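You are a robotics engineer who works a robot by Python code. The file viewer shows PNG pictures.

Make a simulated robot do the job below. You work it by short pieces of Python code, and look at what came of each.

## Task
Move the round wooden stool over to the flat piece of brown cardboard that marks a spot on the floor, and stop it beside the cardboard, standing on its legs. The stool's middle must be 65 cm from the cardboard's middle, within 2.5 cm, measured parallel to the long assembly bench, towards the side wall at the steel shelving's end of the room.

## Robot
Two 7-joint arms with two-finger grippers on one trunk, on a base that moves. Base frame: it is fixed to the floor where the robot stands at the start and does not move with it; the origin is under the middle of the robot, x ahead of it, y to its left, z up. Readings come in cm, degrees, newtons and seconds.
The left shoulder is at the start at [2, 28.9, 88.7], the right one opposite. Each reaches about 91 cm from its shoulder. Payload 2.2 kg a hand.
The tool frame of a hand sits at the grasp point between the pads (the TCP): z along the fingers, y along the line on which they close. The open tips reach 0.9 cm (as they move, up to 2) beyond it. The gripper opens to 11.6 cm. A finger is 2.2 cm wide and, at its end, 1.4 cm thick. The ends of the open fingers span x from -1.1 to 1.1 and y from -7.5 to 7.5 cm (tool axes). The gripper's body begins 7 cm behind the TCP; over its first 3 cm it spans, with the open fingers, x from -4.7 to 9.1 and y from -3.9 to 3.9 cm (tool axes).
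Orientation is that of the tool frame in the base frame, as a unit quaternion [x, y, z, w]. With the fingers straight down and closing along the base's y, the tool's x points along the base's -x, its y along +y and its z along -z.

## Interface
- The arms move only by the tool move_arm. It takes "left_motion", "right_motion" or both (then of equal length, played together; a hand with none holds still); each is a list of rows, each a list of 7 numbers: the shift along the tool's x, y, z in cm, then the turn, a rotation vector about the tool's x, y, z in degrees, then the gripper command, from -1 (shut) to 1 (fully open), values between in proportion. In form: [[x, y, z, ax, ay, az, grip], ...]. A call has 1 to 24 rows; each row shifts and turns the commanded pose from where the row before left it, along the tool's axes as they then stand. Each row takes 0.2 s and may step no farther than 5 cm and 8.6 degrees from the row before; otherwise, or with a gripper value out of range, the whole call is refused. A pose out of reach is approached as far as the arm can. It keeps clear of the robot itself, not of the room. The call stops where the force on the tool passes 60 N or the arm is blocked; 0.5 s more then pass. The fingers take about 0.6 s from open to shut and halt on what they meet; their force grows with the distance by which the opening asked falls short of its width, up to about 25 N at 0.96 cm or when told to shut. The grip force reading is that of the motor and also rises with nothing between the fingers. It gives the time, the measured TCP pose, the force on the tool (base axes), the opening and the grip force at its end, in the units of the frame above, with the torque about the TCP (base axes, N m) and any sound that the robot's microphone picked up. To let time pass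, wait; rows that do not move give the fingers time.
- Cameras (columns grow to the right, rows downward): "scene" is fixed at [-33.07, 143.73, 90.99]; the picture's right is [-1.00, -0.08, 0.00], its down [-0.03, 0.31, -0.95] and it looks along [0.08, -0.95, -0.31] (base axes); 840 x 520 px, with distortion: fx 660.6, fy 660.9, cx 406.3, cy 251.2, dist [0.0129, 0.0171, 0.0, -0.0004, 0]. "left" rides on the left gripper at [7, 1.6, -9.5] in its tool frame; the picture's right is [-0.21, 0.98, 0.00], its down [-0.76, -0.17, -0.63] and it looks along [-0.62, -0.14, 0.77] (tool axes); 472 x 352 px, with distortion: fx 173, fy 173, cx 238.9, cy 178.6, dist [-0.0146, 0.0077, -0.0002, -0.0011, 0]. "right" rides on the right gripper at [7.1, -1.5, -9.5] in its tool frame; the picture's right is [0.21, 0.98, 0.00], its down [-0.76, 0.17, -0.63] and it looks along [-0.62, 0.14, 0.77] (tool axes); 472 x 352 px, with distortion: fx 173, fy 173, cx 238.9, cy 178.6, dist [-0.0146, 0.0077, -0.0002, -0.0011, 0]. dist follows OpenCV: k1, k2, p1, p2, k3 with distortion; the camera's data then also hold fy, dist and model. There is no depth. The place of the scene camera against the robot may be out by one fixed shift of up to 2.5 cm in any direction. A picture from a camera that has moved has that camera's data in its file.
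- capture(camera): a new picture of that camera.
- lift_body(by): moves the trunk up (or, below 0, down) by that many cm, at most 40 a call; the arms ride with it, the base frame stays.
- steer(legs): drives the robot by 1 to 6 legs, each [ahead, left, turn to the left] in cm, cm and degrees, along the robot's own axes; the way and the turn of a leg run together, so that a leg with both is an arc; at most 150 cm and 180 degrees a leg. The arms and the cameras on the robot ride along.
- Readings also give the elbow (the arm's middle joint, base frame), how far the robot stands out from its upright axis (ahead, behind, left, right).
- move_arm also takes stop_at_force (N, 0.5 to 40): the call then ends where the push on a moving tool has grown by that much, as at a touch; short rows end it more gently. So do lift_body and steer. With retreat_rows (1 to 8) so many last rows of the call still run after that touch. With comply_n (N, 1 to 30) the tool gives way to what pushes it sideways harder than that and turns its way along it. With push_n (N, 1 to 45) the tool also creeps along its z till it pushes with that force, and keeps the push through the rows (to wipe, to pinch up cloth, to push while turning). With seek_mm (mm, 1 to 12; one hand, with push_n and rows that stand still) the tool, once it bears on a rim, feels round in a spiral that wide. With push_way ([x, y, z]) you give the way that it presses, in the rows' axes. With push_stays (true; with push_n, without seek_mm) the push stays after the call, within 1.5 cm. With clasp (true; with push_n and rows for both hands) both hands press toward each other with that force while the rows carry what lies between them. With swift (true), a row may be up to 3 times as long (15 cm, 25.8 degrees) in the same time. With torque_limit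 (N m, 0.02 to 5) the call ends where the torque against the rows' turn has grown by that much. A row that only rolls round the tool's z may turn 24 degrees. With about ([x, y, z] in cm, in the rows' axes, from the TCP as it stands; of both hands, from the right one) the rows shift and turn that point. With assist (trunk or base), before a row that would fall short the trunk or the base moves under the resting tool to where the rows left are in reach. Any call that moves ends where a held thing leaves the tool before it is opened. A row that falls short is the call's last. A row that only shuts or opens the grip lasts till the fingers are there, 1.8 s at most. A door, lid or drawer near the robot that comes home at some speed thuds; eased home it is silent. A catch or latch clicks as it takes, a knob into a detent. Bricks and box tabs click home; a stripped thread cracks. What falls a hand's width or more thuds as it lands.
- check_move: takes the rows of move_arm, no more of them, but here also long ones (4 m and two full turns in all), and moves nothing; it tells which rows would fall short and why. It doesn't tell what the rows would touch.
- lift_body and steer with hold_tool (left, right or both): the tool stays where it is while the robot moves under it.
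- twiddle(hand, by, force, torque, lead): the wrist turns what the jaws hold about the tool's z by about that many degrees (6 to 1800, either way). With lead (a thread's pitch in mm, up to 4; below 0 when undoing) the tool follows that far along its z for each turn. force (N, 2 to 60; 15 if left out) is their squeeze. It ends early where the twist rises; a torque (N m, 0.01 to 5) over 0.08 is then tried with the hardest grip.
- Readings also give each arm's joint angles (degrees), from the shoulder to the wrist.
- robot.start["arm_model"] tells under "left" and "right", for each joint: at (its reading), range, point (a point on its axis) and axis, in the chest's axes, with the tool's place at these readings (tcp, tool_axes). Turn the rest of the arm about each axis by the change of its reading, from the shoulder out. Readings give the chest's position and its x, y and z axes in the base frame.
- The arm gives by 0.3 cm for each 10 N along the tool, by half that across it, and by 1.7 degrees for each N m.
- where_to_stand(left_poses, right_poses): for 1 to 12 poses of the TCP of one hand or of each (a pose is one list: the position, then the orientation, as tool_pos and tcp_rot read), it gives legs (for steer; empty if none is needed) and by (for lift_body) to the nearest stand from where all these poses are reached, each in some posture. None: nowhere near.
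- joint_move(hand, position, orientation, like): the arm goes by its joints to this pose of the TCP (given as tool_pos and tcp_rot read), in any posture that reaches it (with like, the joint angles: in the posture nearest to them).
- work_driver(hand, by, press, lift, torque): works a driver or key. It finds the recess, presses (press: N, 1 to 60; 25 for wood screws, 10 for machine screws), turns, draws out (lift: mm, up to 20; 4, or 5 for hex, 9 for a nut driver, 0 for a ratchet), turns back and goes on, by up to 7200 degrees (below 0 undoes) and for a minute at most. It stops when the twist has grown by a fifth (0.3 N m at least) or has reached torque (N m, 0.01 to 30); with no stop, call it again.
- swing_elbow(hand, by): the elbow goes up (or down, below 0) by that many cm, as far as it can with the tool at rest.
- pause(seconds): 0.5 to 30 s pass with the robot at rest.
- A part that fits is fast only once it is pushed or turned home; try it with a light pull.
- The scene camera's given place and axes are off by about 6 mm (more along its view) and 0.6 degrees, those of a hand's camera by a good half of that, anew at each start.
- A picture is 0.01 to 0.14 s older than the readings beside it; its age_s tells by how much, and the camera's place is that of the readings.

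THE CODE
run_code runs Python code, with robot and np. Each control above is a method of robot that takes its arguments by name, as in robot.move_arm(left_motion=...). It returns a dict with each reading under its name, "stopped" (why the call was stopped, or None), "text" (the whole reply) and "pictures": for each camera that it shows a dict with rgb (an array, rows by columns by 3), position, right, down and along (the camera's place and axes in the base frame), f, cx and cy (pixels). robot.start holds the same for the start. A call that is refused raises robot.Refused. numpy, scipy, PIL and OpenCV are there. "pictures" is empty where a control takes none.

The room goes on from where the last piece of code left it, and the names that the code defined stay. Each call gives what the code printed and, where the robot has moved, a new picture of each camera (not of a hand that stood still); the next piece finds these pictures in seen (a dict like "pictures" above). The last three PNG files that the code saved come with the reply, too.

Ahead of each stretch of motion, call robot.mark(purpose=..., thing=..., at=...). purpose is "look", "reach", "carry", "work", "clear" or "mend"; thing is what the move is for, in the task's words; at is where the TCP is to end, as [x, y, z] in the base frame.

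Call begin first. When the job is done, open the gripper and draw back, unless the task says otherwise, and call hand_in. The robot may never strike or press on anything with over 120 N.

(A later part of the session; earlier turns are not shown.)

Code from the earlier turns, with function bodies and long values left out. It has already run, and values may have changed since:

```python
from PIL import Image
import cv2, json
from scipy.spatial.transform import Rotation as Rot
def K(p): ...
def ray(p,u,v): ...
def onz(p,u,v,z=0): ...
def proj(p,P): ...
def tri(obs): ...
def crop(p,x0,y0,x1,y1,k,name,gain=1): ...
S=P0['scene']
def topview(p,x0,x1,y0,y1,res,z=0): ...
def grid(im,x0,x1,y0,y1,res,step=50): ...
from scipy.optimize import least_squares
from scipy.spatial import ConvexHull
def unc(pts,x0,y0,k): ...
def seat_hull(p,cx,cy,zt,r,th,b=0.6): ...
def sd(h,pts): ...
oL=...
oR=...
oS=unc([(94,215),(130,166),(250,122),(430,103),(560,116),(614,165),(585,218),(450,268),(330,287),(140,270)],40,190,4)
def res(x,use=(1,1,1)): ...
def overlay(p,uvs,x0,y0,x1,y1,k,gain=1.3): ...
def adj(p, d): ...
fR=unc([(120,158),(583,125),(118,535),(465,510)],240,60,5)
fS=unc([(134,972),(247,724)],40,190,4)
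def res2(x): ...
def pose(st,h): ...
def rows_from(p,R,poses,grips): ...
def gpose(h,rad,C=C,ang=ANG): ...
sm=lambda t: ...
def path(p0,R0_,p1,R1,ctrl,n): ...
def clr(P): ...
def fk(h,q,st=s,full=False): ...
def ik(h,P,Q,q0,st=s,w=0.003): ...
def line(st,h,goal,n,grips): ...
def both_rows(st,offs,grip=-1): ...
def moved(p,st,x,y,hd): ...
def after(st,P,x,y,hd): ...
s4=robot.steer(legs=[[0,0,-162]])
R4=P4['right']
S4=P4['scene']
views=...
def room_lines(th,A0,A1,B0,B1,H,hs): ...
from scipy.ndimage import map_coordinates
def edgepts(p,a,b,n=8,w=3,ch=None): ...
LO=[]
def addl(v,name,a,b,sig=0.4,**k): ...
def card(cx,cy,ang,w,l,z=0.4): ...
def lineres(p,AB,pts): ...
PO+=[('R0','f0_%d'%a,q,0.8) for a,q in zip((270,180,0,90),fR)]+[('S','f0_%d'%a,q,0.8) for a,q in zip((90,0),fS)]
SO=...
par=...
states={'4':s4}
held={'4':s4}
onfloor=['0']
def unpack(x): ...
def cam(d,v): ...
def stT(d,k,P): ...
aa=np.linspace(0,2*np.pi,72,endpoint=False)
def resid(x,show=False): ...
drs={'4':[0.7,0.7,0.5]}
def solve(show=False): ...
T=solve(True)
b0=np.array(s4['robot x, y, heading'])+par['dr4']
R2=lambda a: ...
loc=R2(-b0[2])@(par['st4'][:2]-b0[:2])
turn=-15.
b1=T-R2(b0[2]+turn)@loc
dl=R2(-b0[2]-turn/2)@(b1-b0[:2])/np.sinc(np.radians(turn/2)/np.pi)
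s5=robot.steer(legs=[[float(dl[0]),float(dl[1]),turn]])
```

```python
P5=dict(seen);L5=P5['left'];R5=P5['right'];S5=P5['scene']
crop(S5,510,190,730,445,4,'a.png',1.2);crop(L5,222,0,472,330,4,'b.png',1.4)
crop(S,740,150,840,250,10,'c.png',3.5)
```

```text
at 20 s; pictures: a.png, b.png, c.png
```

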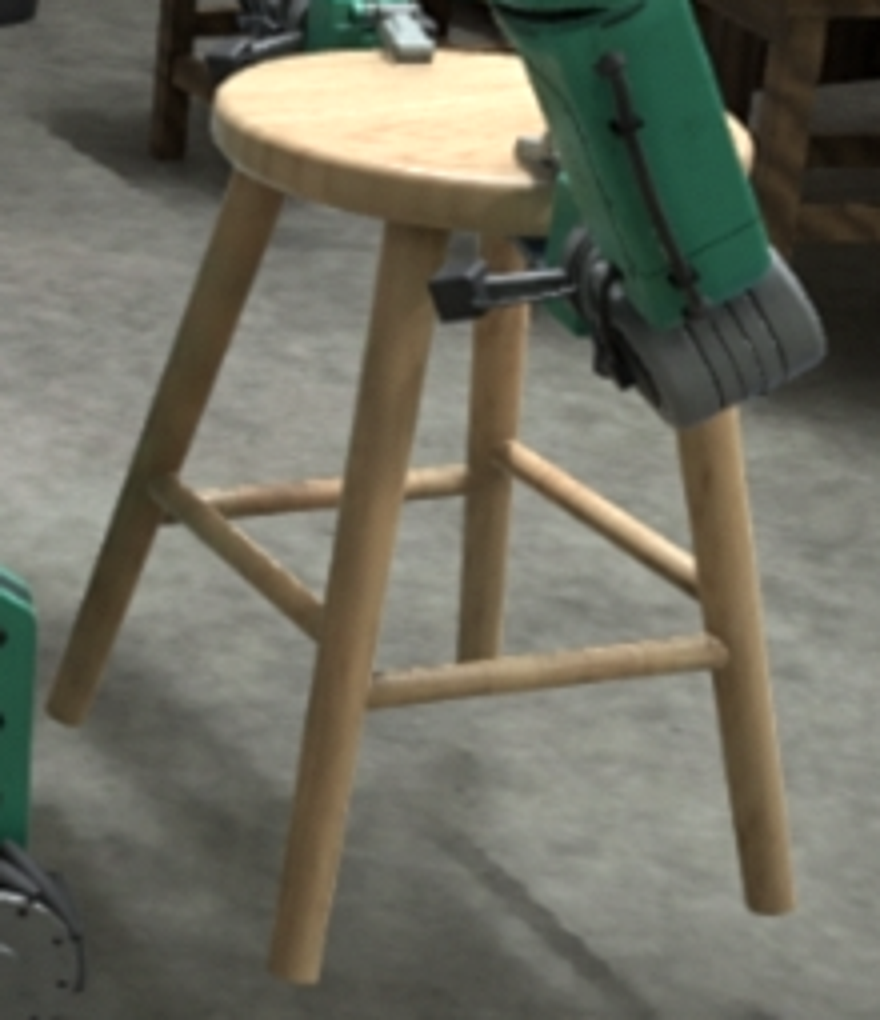

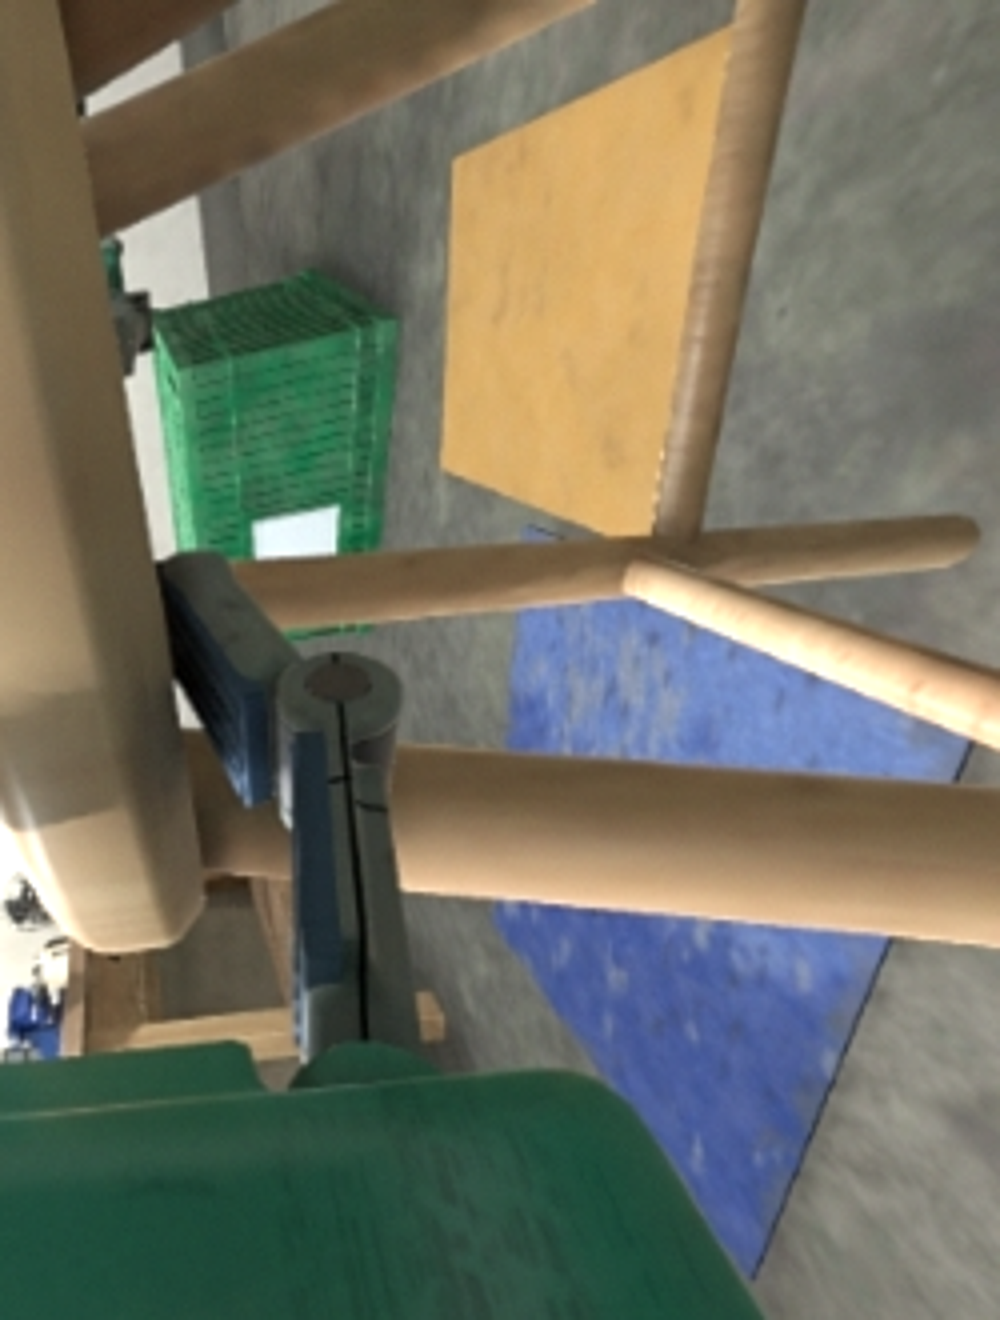

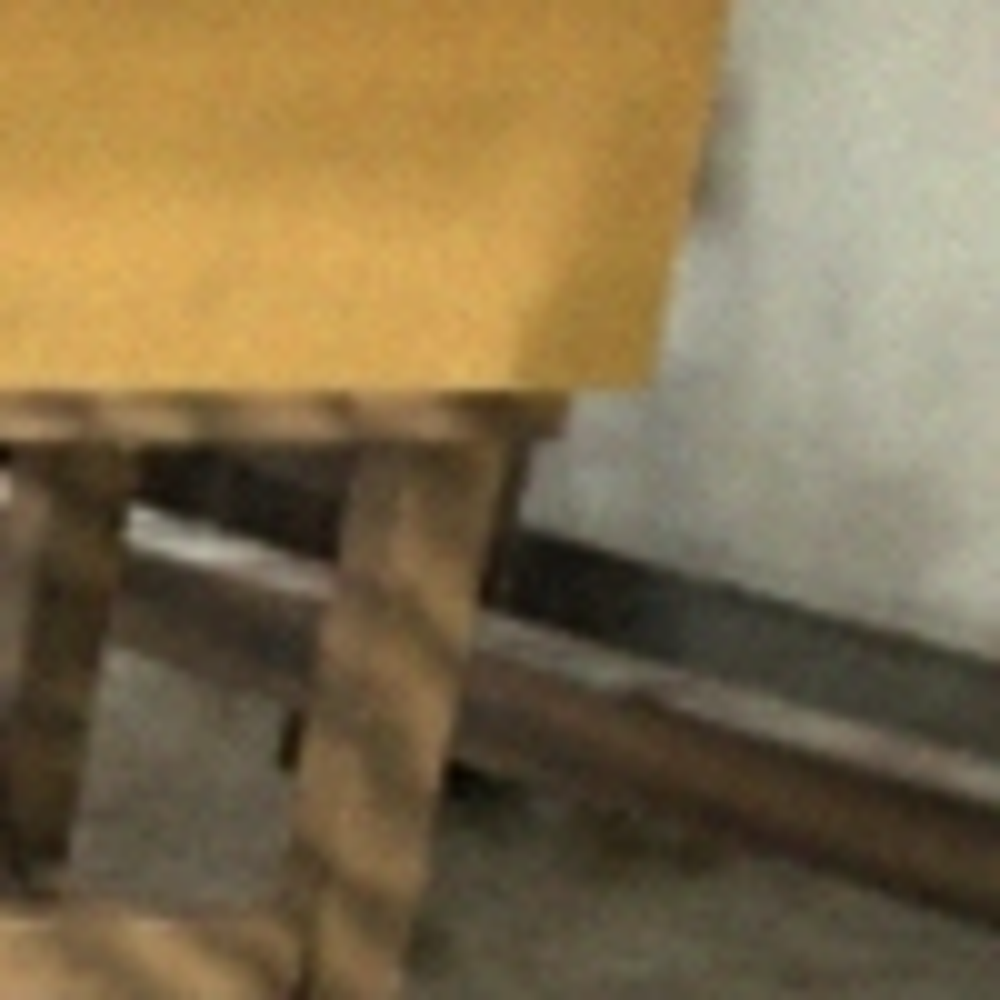

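```python
views.update({'S5':('scene',S5),'L5':('left',L5)});par['nL5']=np.zeros(6);par['dr5']=par['dr4'].copy();par['st5']=np.array([-72.3,-6.5,6.5,0,0,-206.3])
states['5']=s5;held['5']=s5;drs['5']=[0.4,0.4,0.2]
PO=[o for o in PO if not(o[0] in('L4','R4') and o[1][0]=='f')]
u5=lambda q:unc(q,222,0,4)
addl('L5','cE',u5((470,153)),u5((715,33)),ch=[1,0,0],w=2);addl('L5','cN',u5((452,180)),u5((442,450)),ch=[1,0,0],w=2);addl('L5','cW',u5((458,476)),u5((580,526)),ch=[1,0,0],w=2)
PO+=[('S5','f5_%d'%a,unc(q,510,190,4),0.7) for a,q in((270,(293,973)),(0,(770,904)),(180,(66,715)))]
SO+=[('S5','5',unc([(212,115),(240,72),(310,53),(480,53),(752,150),(228,165),(330,207),(460,231),(530,236)],510,190,4),0.5)]
T=solve()
print('stool - target',par['st5'][:2]-T)
Sc=cam(par,'S')
def direction(p,pts):
    r_=np.array([ray(p,*q) for q in pts]);n=np.linalg.svd(r_)[2][-1];return np.degrees(np.arctan2(n[0],-n[1]))%180,np.abs(r_@n).max()*p['f']
ub=lambda q:unc(q,660,40,8);uc=lambda q:unc(q,740,150,10)
print('bench lower edge',direction(Sc,edgepts(S,ub((400,362)),ub((1400,470)),n=25,w=2)))
print('bench rail',direction(Sc,np.vstack([edgepts(S,uc((150,512)),uc((310,562)),n=6,w=2),edgepts(S,uc((500,618)),uc((970,757)),n=14,w=2)])))
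print('back skirting',direction(Sc,edgepts(S,(795,203),(837,214.7),n=14,w=2)))
print('shelf',direction(Sc,edgepts(S,(590,113),(668,129),n=14,w=2,ch=[1,0,0])))
```

```text
left [-0.16 -0.06  0.24 -0.21  0.27  0.1 ]
right [ 0.09  0.21 -0.39 -0.06  0.29  0.05]
scene [-0.06 -1.29 -0.07 -0.35  0.31 -0.22]
room [ 2.25e+01 -2.53e+02  1.11e+02 -2.25e+02 -8.86e+10  2.57e+02  1.21e+01]
card [-97.48  53.9   16.59  37.77  45.95   0.51]
grey [ -52.92 -158.37]
blue [-101.79    0.71]
geo [44.97 14.62  3.08  0.81 21.74]
st0 [ 46.39  -5.67   0.     0.    -0.   -28.19]
st4 [ -48.55   -9.7     6.59    0.06   -0.07 -191.51]
dr4 [-0.44  0.73  0.41]
dr5 [-0.41  0.89  0.4 ]
st5 [ -72.29   -6.17    6.63    0.06   -0.03 -206.22]
target [-72.63  -6.17] rms 0.5882756609038717
stool - target [ 0.34 -0.  ]
bench lower edge (np.float64(113.60120006309916), np.float64(0.22396276532020215))
bench rail (np.float64(112.27834819797744), np.float64(0.37907528859249695))
back skirting (np.float64(112.65184040101099), np.float64(0.1592125729929583))
shelf (np.float64(112.88700541451183), np.float64(0.2102206015541164))
at 20 s; pictures: none, as the robot has not moved
```

```python
zs=[0.4,1.4,2.7,4.0,5.0,5.7,6.1,6.4,6.6,6.75,6.85,6.85]
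offs=[np.array([-0.3*min(z/5,1),0,-z]) for z in zs]
rl,rr=both_rows(s5,offs)
ck=robot.check_move(left_motion=rl,right_motion=rr)['text'];print(ck)
if 'every row is in reach' in ck:
    robot.mark(purpose='carry',thing='round wooden stool',at=[float(v) for v in pose(s5,'left')[0]+offs[-1]])
    s6=robot.move_arm(left_motion=rl,right_motion=rr);print(s6['text'])
    print((pose(s6,'left')[0]+pose(s6,'right')[0])/2)
```

```text
every row is in reach
time: 22.2
left_tool_pos: [-70.96, -18.67, 43.48]
left_tcp_rot: [0.712, 0.038, -0.033, -0.701]
left_contact_force: [3.4, 2.8, -6.3]
left_wrist_torque: [-0.33, -0.11, 0.01]
left_finger_gap: 3.02
left_finger_force: 25.1
left_joint angles: [67.4, 20.2, 40.6, 62.4, 53.9, -65.6, -70.7]
left_elbow: [-54.87, -49.63, 73.2]
right_tool_pos: [-73.35, 5.42, 43.5]
right_tcp_rot: [0.71, 0.035, 0.038, 0.703]
right_contact_force: [1.1, 3.6, -9.3]
right_wrist_torque: [0.07, -0.02, 0.08]
right_finger_gap: 3.07
right_finger_force: 24.4
right_joint angles: [63.7, 23.7, 44.9, 47.0, 37.7, -79.9, -57.6]
right_elbow: [-56.03, 30.79, 71.52]
left joints allow a turn about the tool's z of: [150.0, -240.0]
right joints allow a turn about the tool's z of: [230.0, -120.0]
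trunk travel left (down, up): [-3.0, 46.0]
robot x, y, heading: [-23.08, -9.06, -178.0]
stands out: [56.8, 30.5, 47.6, 49.3]
chest position: [-23.57, -9.05, 88.54]
chest axes: [[-0.9993, -0.0363, -0.0061], [0.0363, -0.9993, 0.0017], [-0.0062, 0.0014, 1.0]]
[-72.16  -6.63  43.49]
at 22 s; pictures: scene, right, left
```

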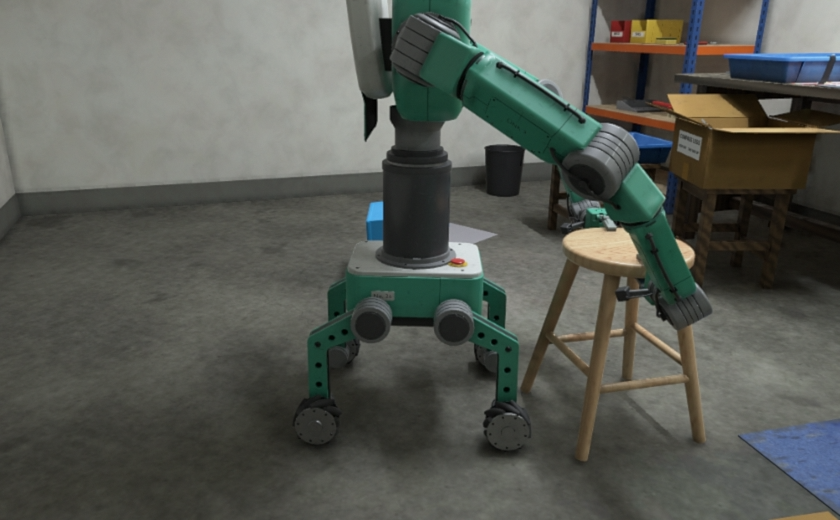

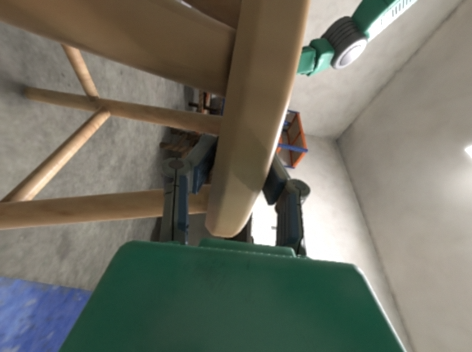

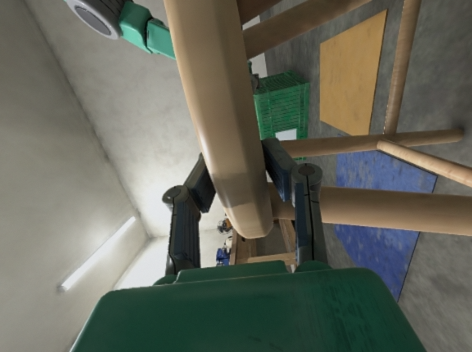

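```python
P6=dict(seen);L6=P6['left'];S6=P6['scene']
views.update({'S6':('scene',S6),'L6':('left',L6)});par['nL6']=np.zeros(6);par['dr6']=par['dr5'].copy();par['st6']=np.array([-72.6,-6.1,0,0,0,-206.2])
states['6']=s6;held['6']=s6;drs['6']=[0.03,0.03,0.03];onfloor.append('6');par['room'][4]=230
Lc=cam(par,'L6');Sc=cam(par,'S');uv=[]
for n_,(A,B) in card(*par['card']).items():
    a_,b_=proj(Lc,[A+0.1*(B-A),A+0.88*(B-A)]);addl('L6',n_,a_,b_,ch=[1,0,0],w=2);uv.append(proj(Lc,np.linspace(A,B,9)))
Image.fromarray(overlay(L6,np.vstack(uv),300,0,420,160,6)).save('a.png')
def stool_uv(p,k):
    t=par['st'+k];g=par['geo'];h,u=seat_hull(p,t[0],t[1],*g[:4])
    return np.vstack([u[h.vertices][::3],proj(p,[stT(par,k,[g[4]*np.cos(a),g[4]*np.sin(a),0]) for a in np.radians([0,90,180,270])])])
T=solve();print('stool - target',par['st6'][:2]-T)
Image.fromarray(overlay(S6,stool_uv(cam(par,'S'),'6'),510,215,730,470,4,1.1)).save('b.png')
```

```text
left [-0.15 -0.08  0.21 -0.2   0.24  0.12]
right [ 0.08  0.19 -0.4  -0.07  0.31  0.05]
scene [-0.09 -1.26 -0.1  -0.34  0.33 -0.22]
room [ 2.25e+01 -2.52e+02  1.11e+02 -2.25e+02 -1.50e+11  2.57e+02  1.22e+01]
card [-97.44  53.93  16.56  37.78  45.84   0.52]
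grey [ -53.   -158.38]
blue [-101.81    0.8 ]
geo [44.96 14.62  3.08  0.8  21.74]
st0 [ 46.37  -5.66   0.     0.    -0.   -28.2 ]
st4 [ -48.57   -9.64    6.59    0.06   -0.08 -191.52]
dr4 [-0.47  0.77  0.38]
dr5 [-0.43  0.82  0.36]
st5 [ -72.33   -6.17    6.61    0.07   -0.04 -206.23]
dr6 [-0.43  0.82  0.37]
st6 [-72.6   -6.12   0.    -0.     0.   -49.71]
target [-72.6   -6.14] rms 0.5994786408097792
stool - target [-0.    0.01]
at 22 s; pictures: a.png, b.png
```

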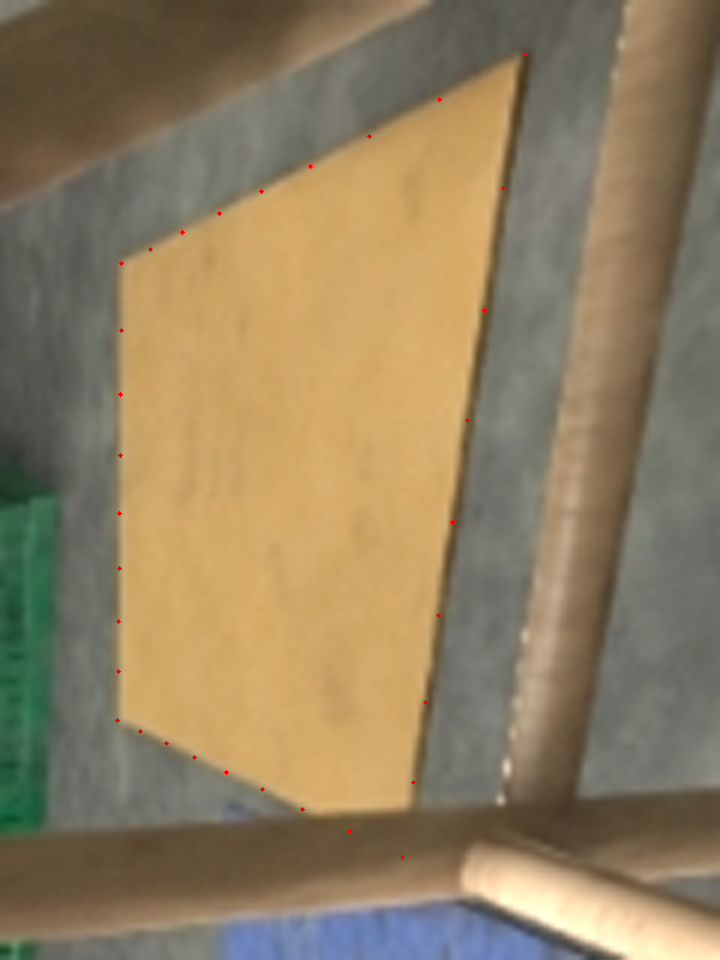

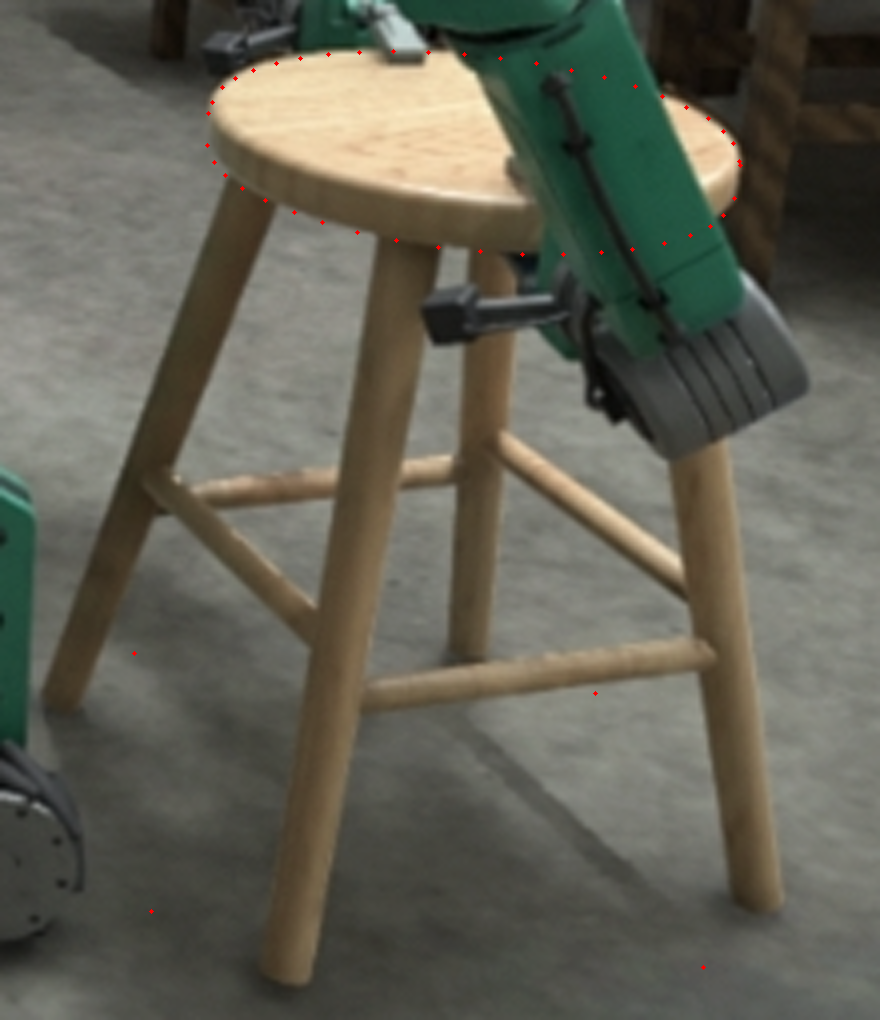

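```python
out={};ends={}
for h_ in('left','right'):
    p,R=pose(s6,h_);zt_=R.apply([0,0,1]);zt_[2]=0;xt_=R.apply([1,0,0]);xt_[2]=0
    p1=p+[0,0,-0.2];end=p1-14*zt_+5*xt_+[0,0,9];ends[h_]=end
    poses=[(p1,R),(p1,R)]+path(p1,R,end,R,p1-11*zt_,10)
    out[h_]=rows_from(p,R,poses,[-1]+[1]*11);out[h_][1]=[0,0,0,0,0,0,1]
ck=robot.check_move(left_motion=out['left'],right_motion=out['right'])['text'];print(ck)
if 'every row is in reach' in ck:
    robot.mark(purpose='clear',thing='round wooden stool',at=[float(v) for v in ends['left']])
    s7=robot.move_arm(left_motion=out['left'],right_motion=out['right']);print(s7['text'])
```

```text
every row is in reach
time: 25.9
left_tool_pos: [-64.35, -32.3, 51.85]
left_tcp_rot: [0.709, 0.038, -0.035, -0.703]
left_contact_force: [-0.8, -0.7, -0.1]
left_wrist_torque: [-0.02, 0.0, 0.01]
left_finger_gap: 11.44
left_finger_force: 0.1
left_joint angles: [82.5, 42.4, 31.6, 87.5, 46.1, -67.6, -74.6]
left_elbow: [-50.42, -62.17, 82.83]
right_tool_pos: [-69.62, 19.66, 52.24]
right_tcp_rot: [0.713, 0.035, 0.036, 0.7]
right_contact_force: [0.1, 0.3, -0.5]
right_wrist_torque: [0.0, 0.0, -0.02]
right_finger_gap: 11.46
right_finger_force: 0.0
right_joint angles: [78.0, 45.4, 38.8, 68.0, 30.0, -82.9, -58.4]
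right_elbow: [-52.59, 42.97, 80.81]
left joints allow a turn about the tool's z of: [150.0, -260.0]
right joints allow a turn about the tool's z of: [250.0, -130.0]
trunk travel left (down, up): [-3.0, 46.0]
robot x, y, heading: [-23.08, -9.07, -178.0]
stands out: [52.5, 30.5, 60.4, 61.5]
chest position: [-23.17, -9.08, 88.73]
chest axes: [[-0.9993, -0.0363, -0.004], [0.0363, -0.9993, 0.0005], [-0.004, 0.0003, 1.0]]
at 26 s; pictures: scene, right, left
```

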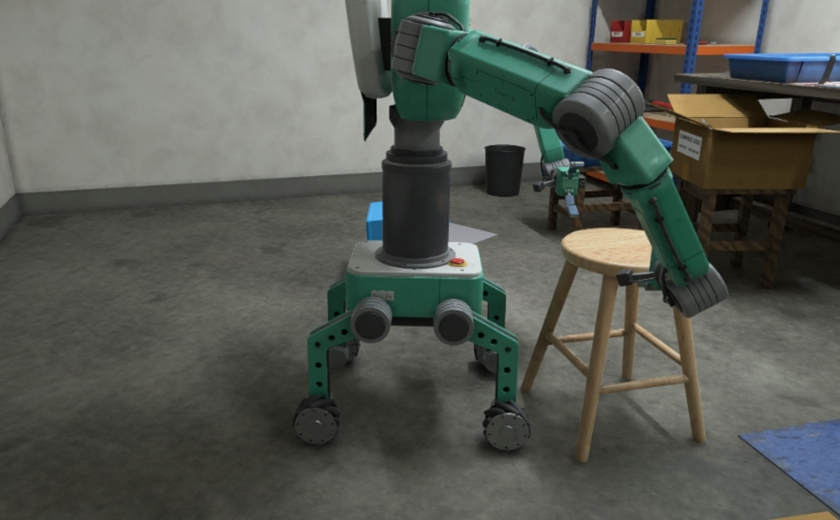

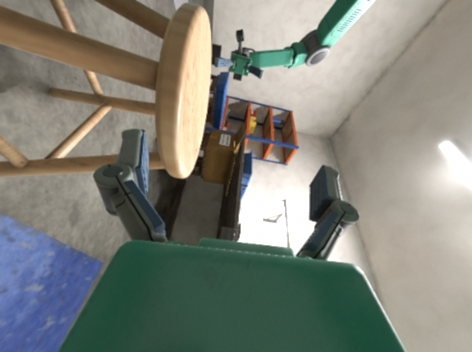

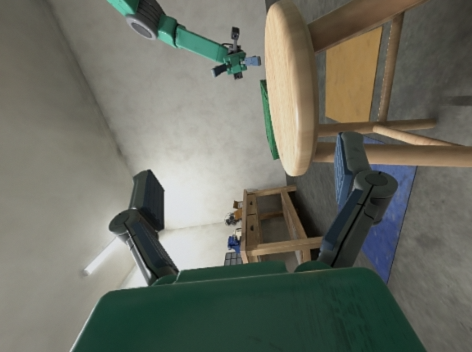

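```python
S7=seen['scene'];Sc=cam(par,'S')
ft=np.array([onz(Sc,*unc(q,510,215,4)) for q in((286,974),(759,901),(62,702),(467,653))]);print(ft)
d=ft.mean(0)[:2]-par['card'][:2];t=np.radians(par['room'][0])
print('along bench',d@[np.sin(t),-np.cos(t)],'across',d@[np.cos(t),np.sin(t)])
par['st6'][5]=-206.2
Image.fromarray(overlay(S7,stool_uv(Sc,'6'),510,215,730,470,4,1.1)).save('a.png')
L7=moved(adj(seen['left'],par['left']),s7,*(np.array(s7['robot x, y, heading'])+par['dr6']))
uv=[stool_uv(L7,'6')]+[proj(L7,np.linspace(A,B,7)) for A,B in card(*par['card']).values()]
Image.fromarray(overlay(L7,np.vstack(uv),222,0,472,240,4,1.1)).save('b.png')
```

```text
[[-62.91  13.29   0.  ]
 [-92.05   3.54   0.  ]
 [-52.96 -15.59   0.  ]
 [-81.76 -24.85   0.  ]]
along bench 64.85123070074756 across 0.2555555253517597
at 26 s; pictures: a.png, b.png
```

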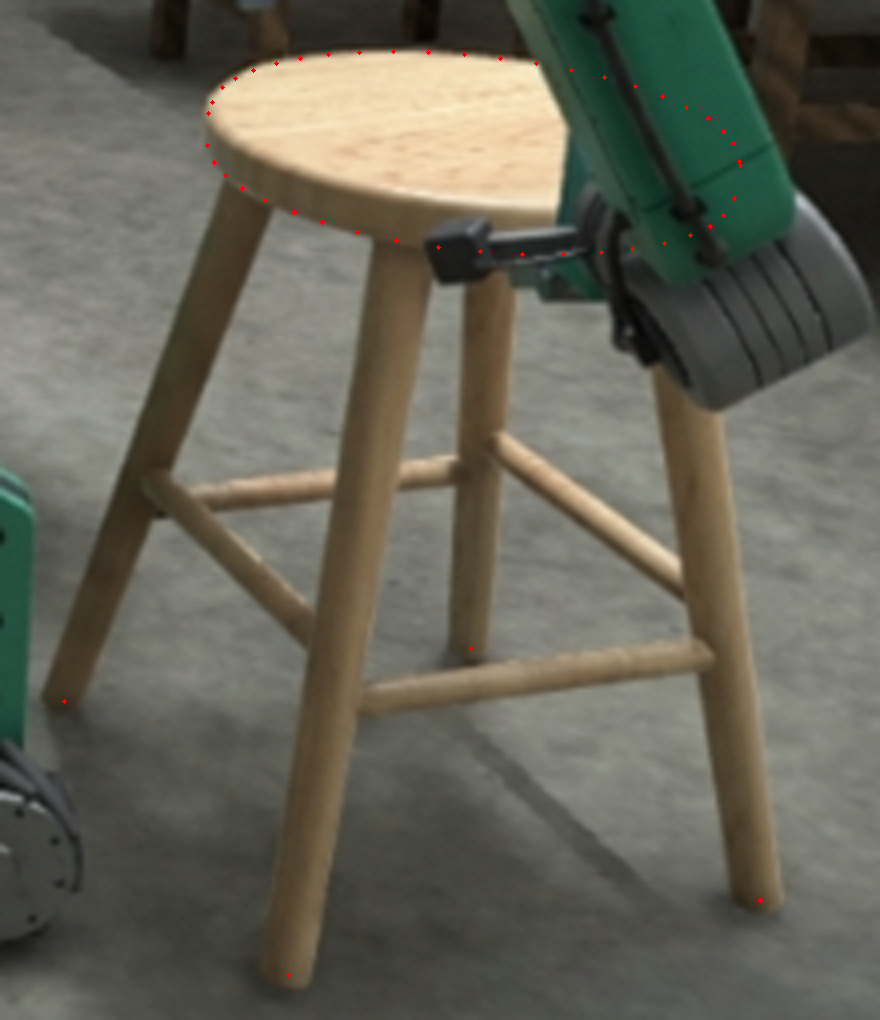

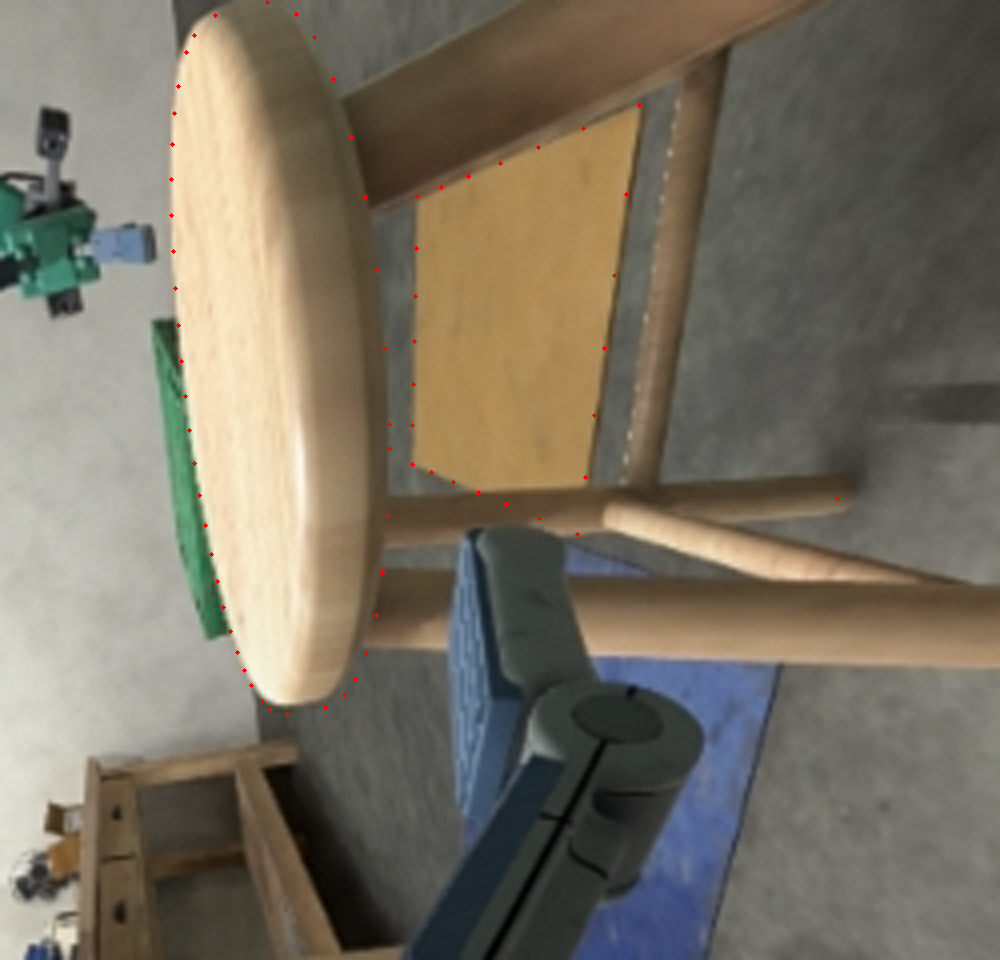

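Request:
hand_in()

```text
Handed in.
```

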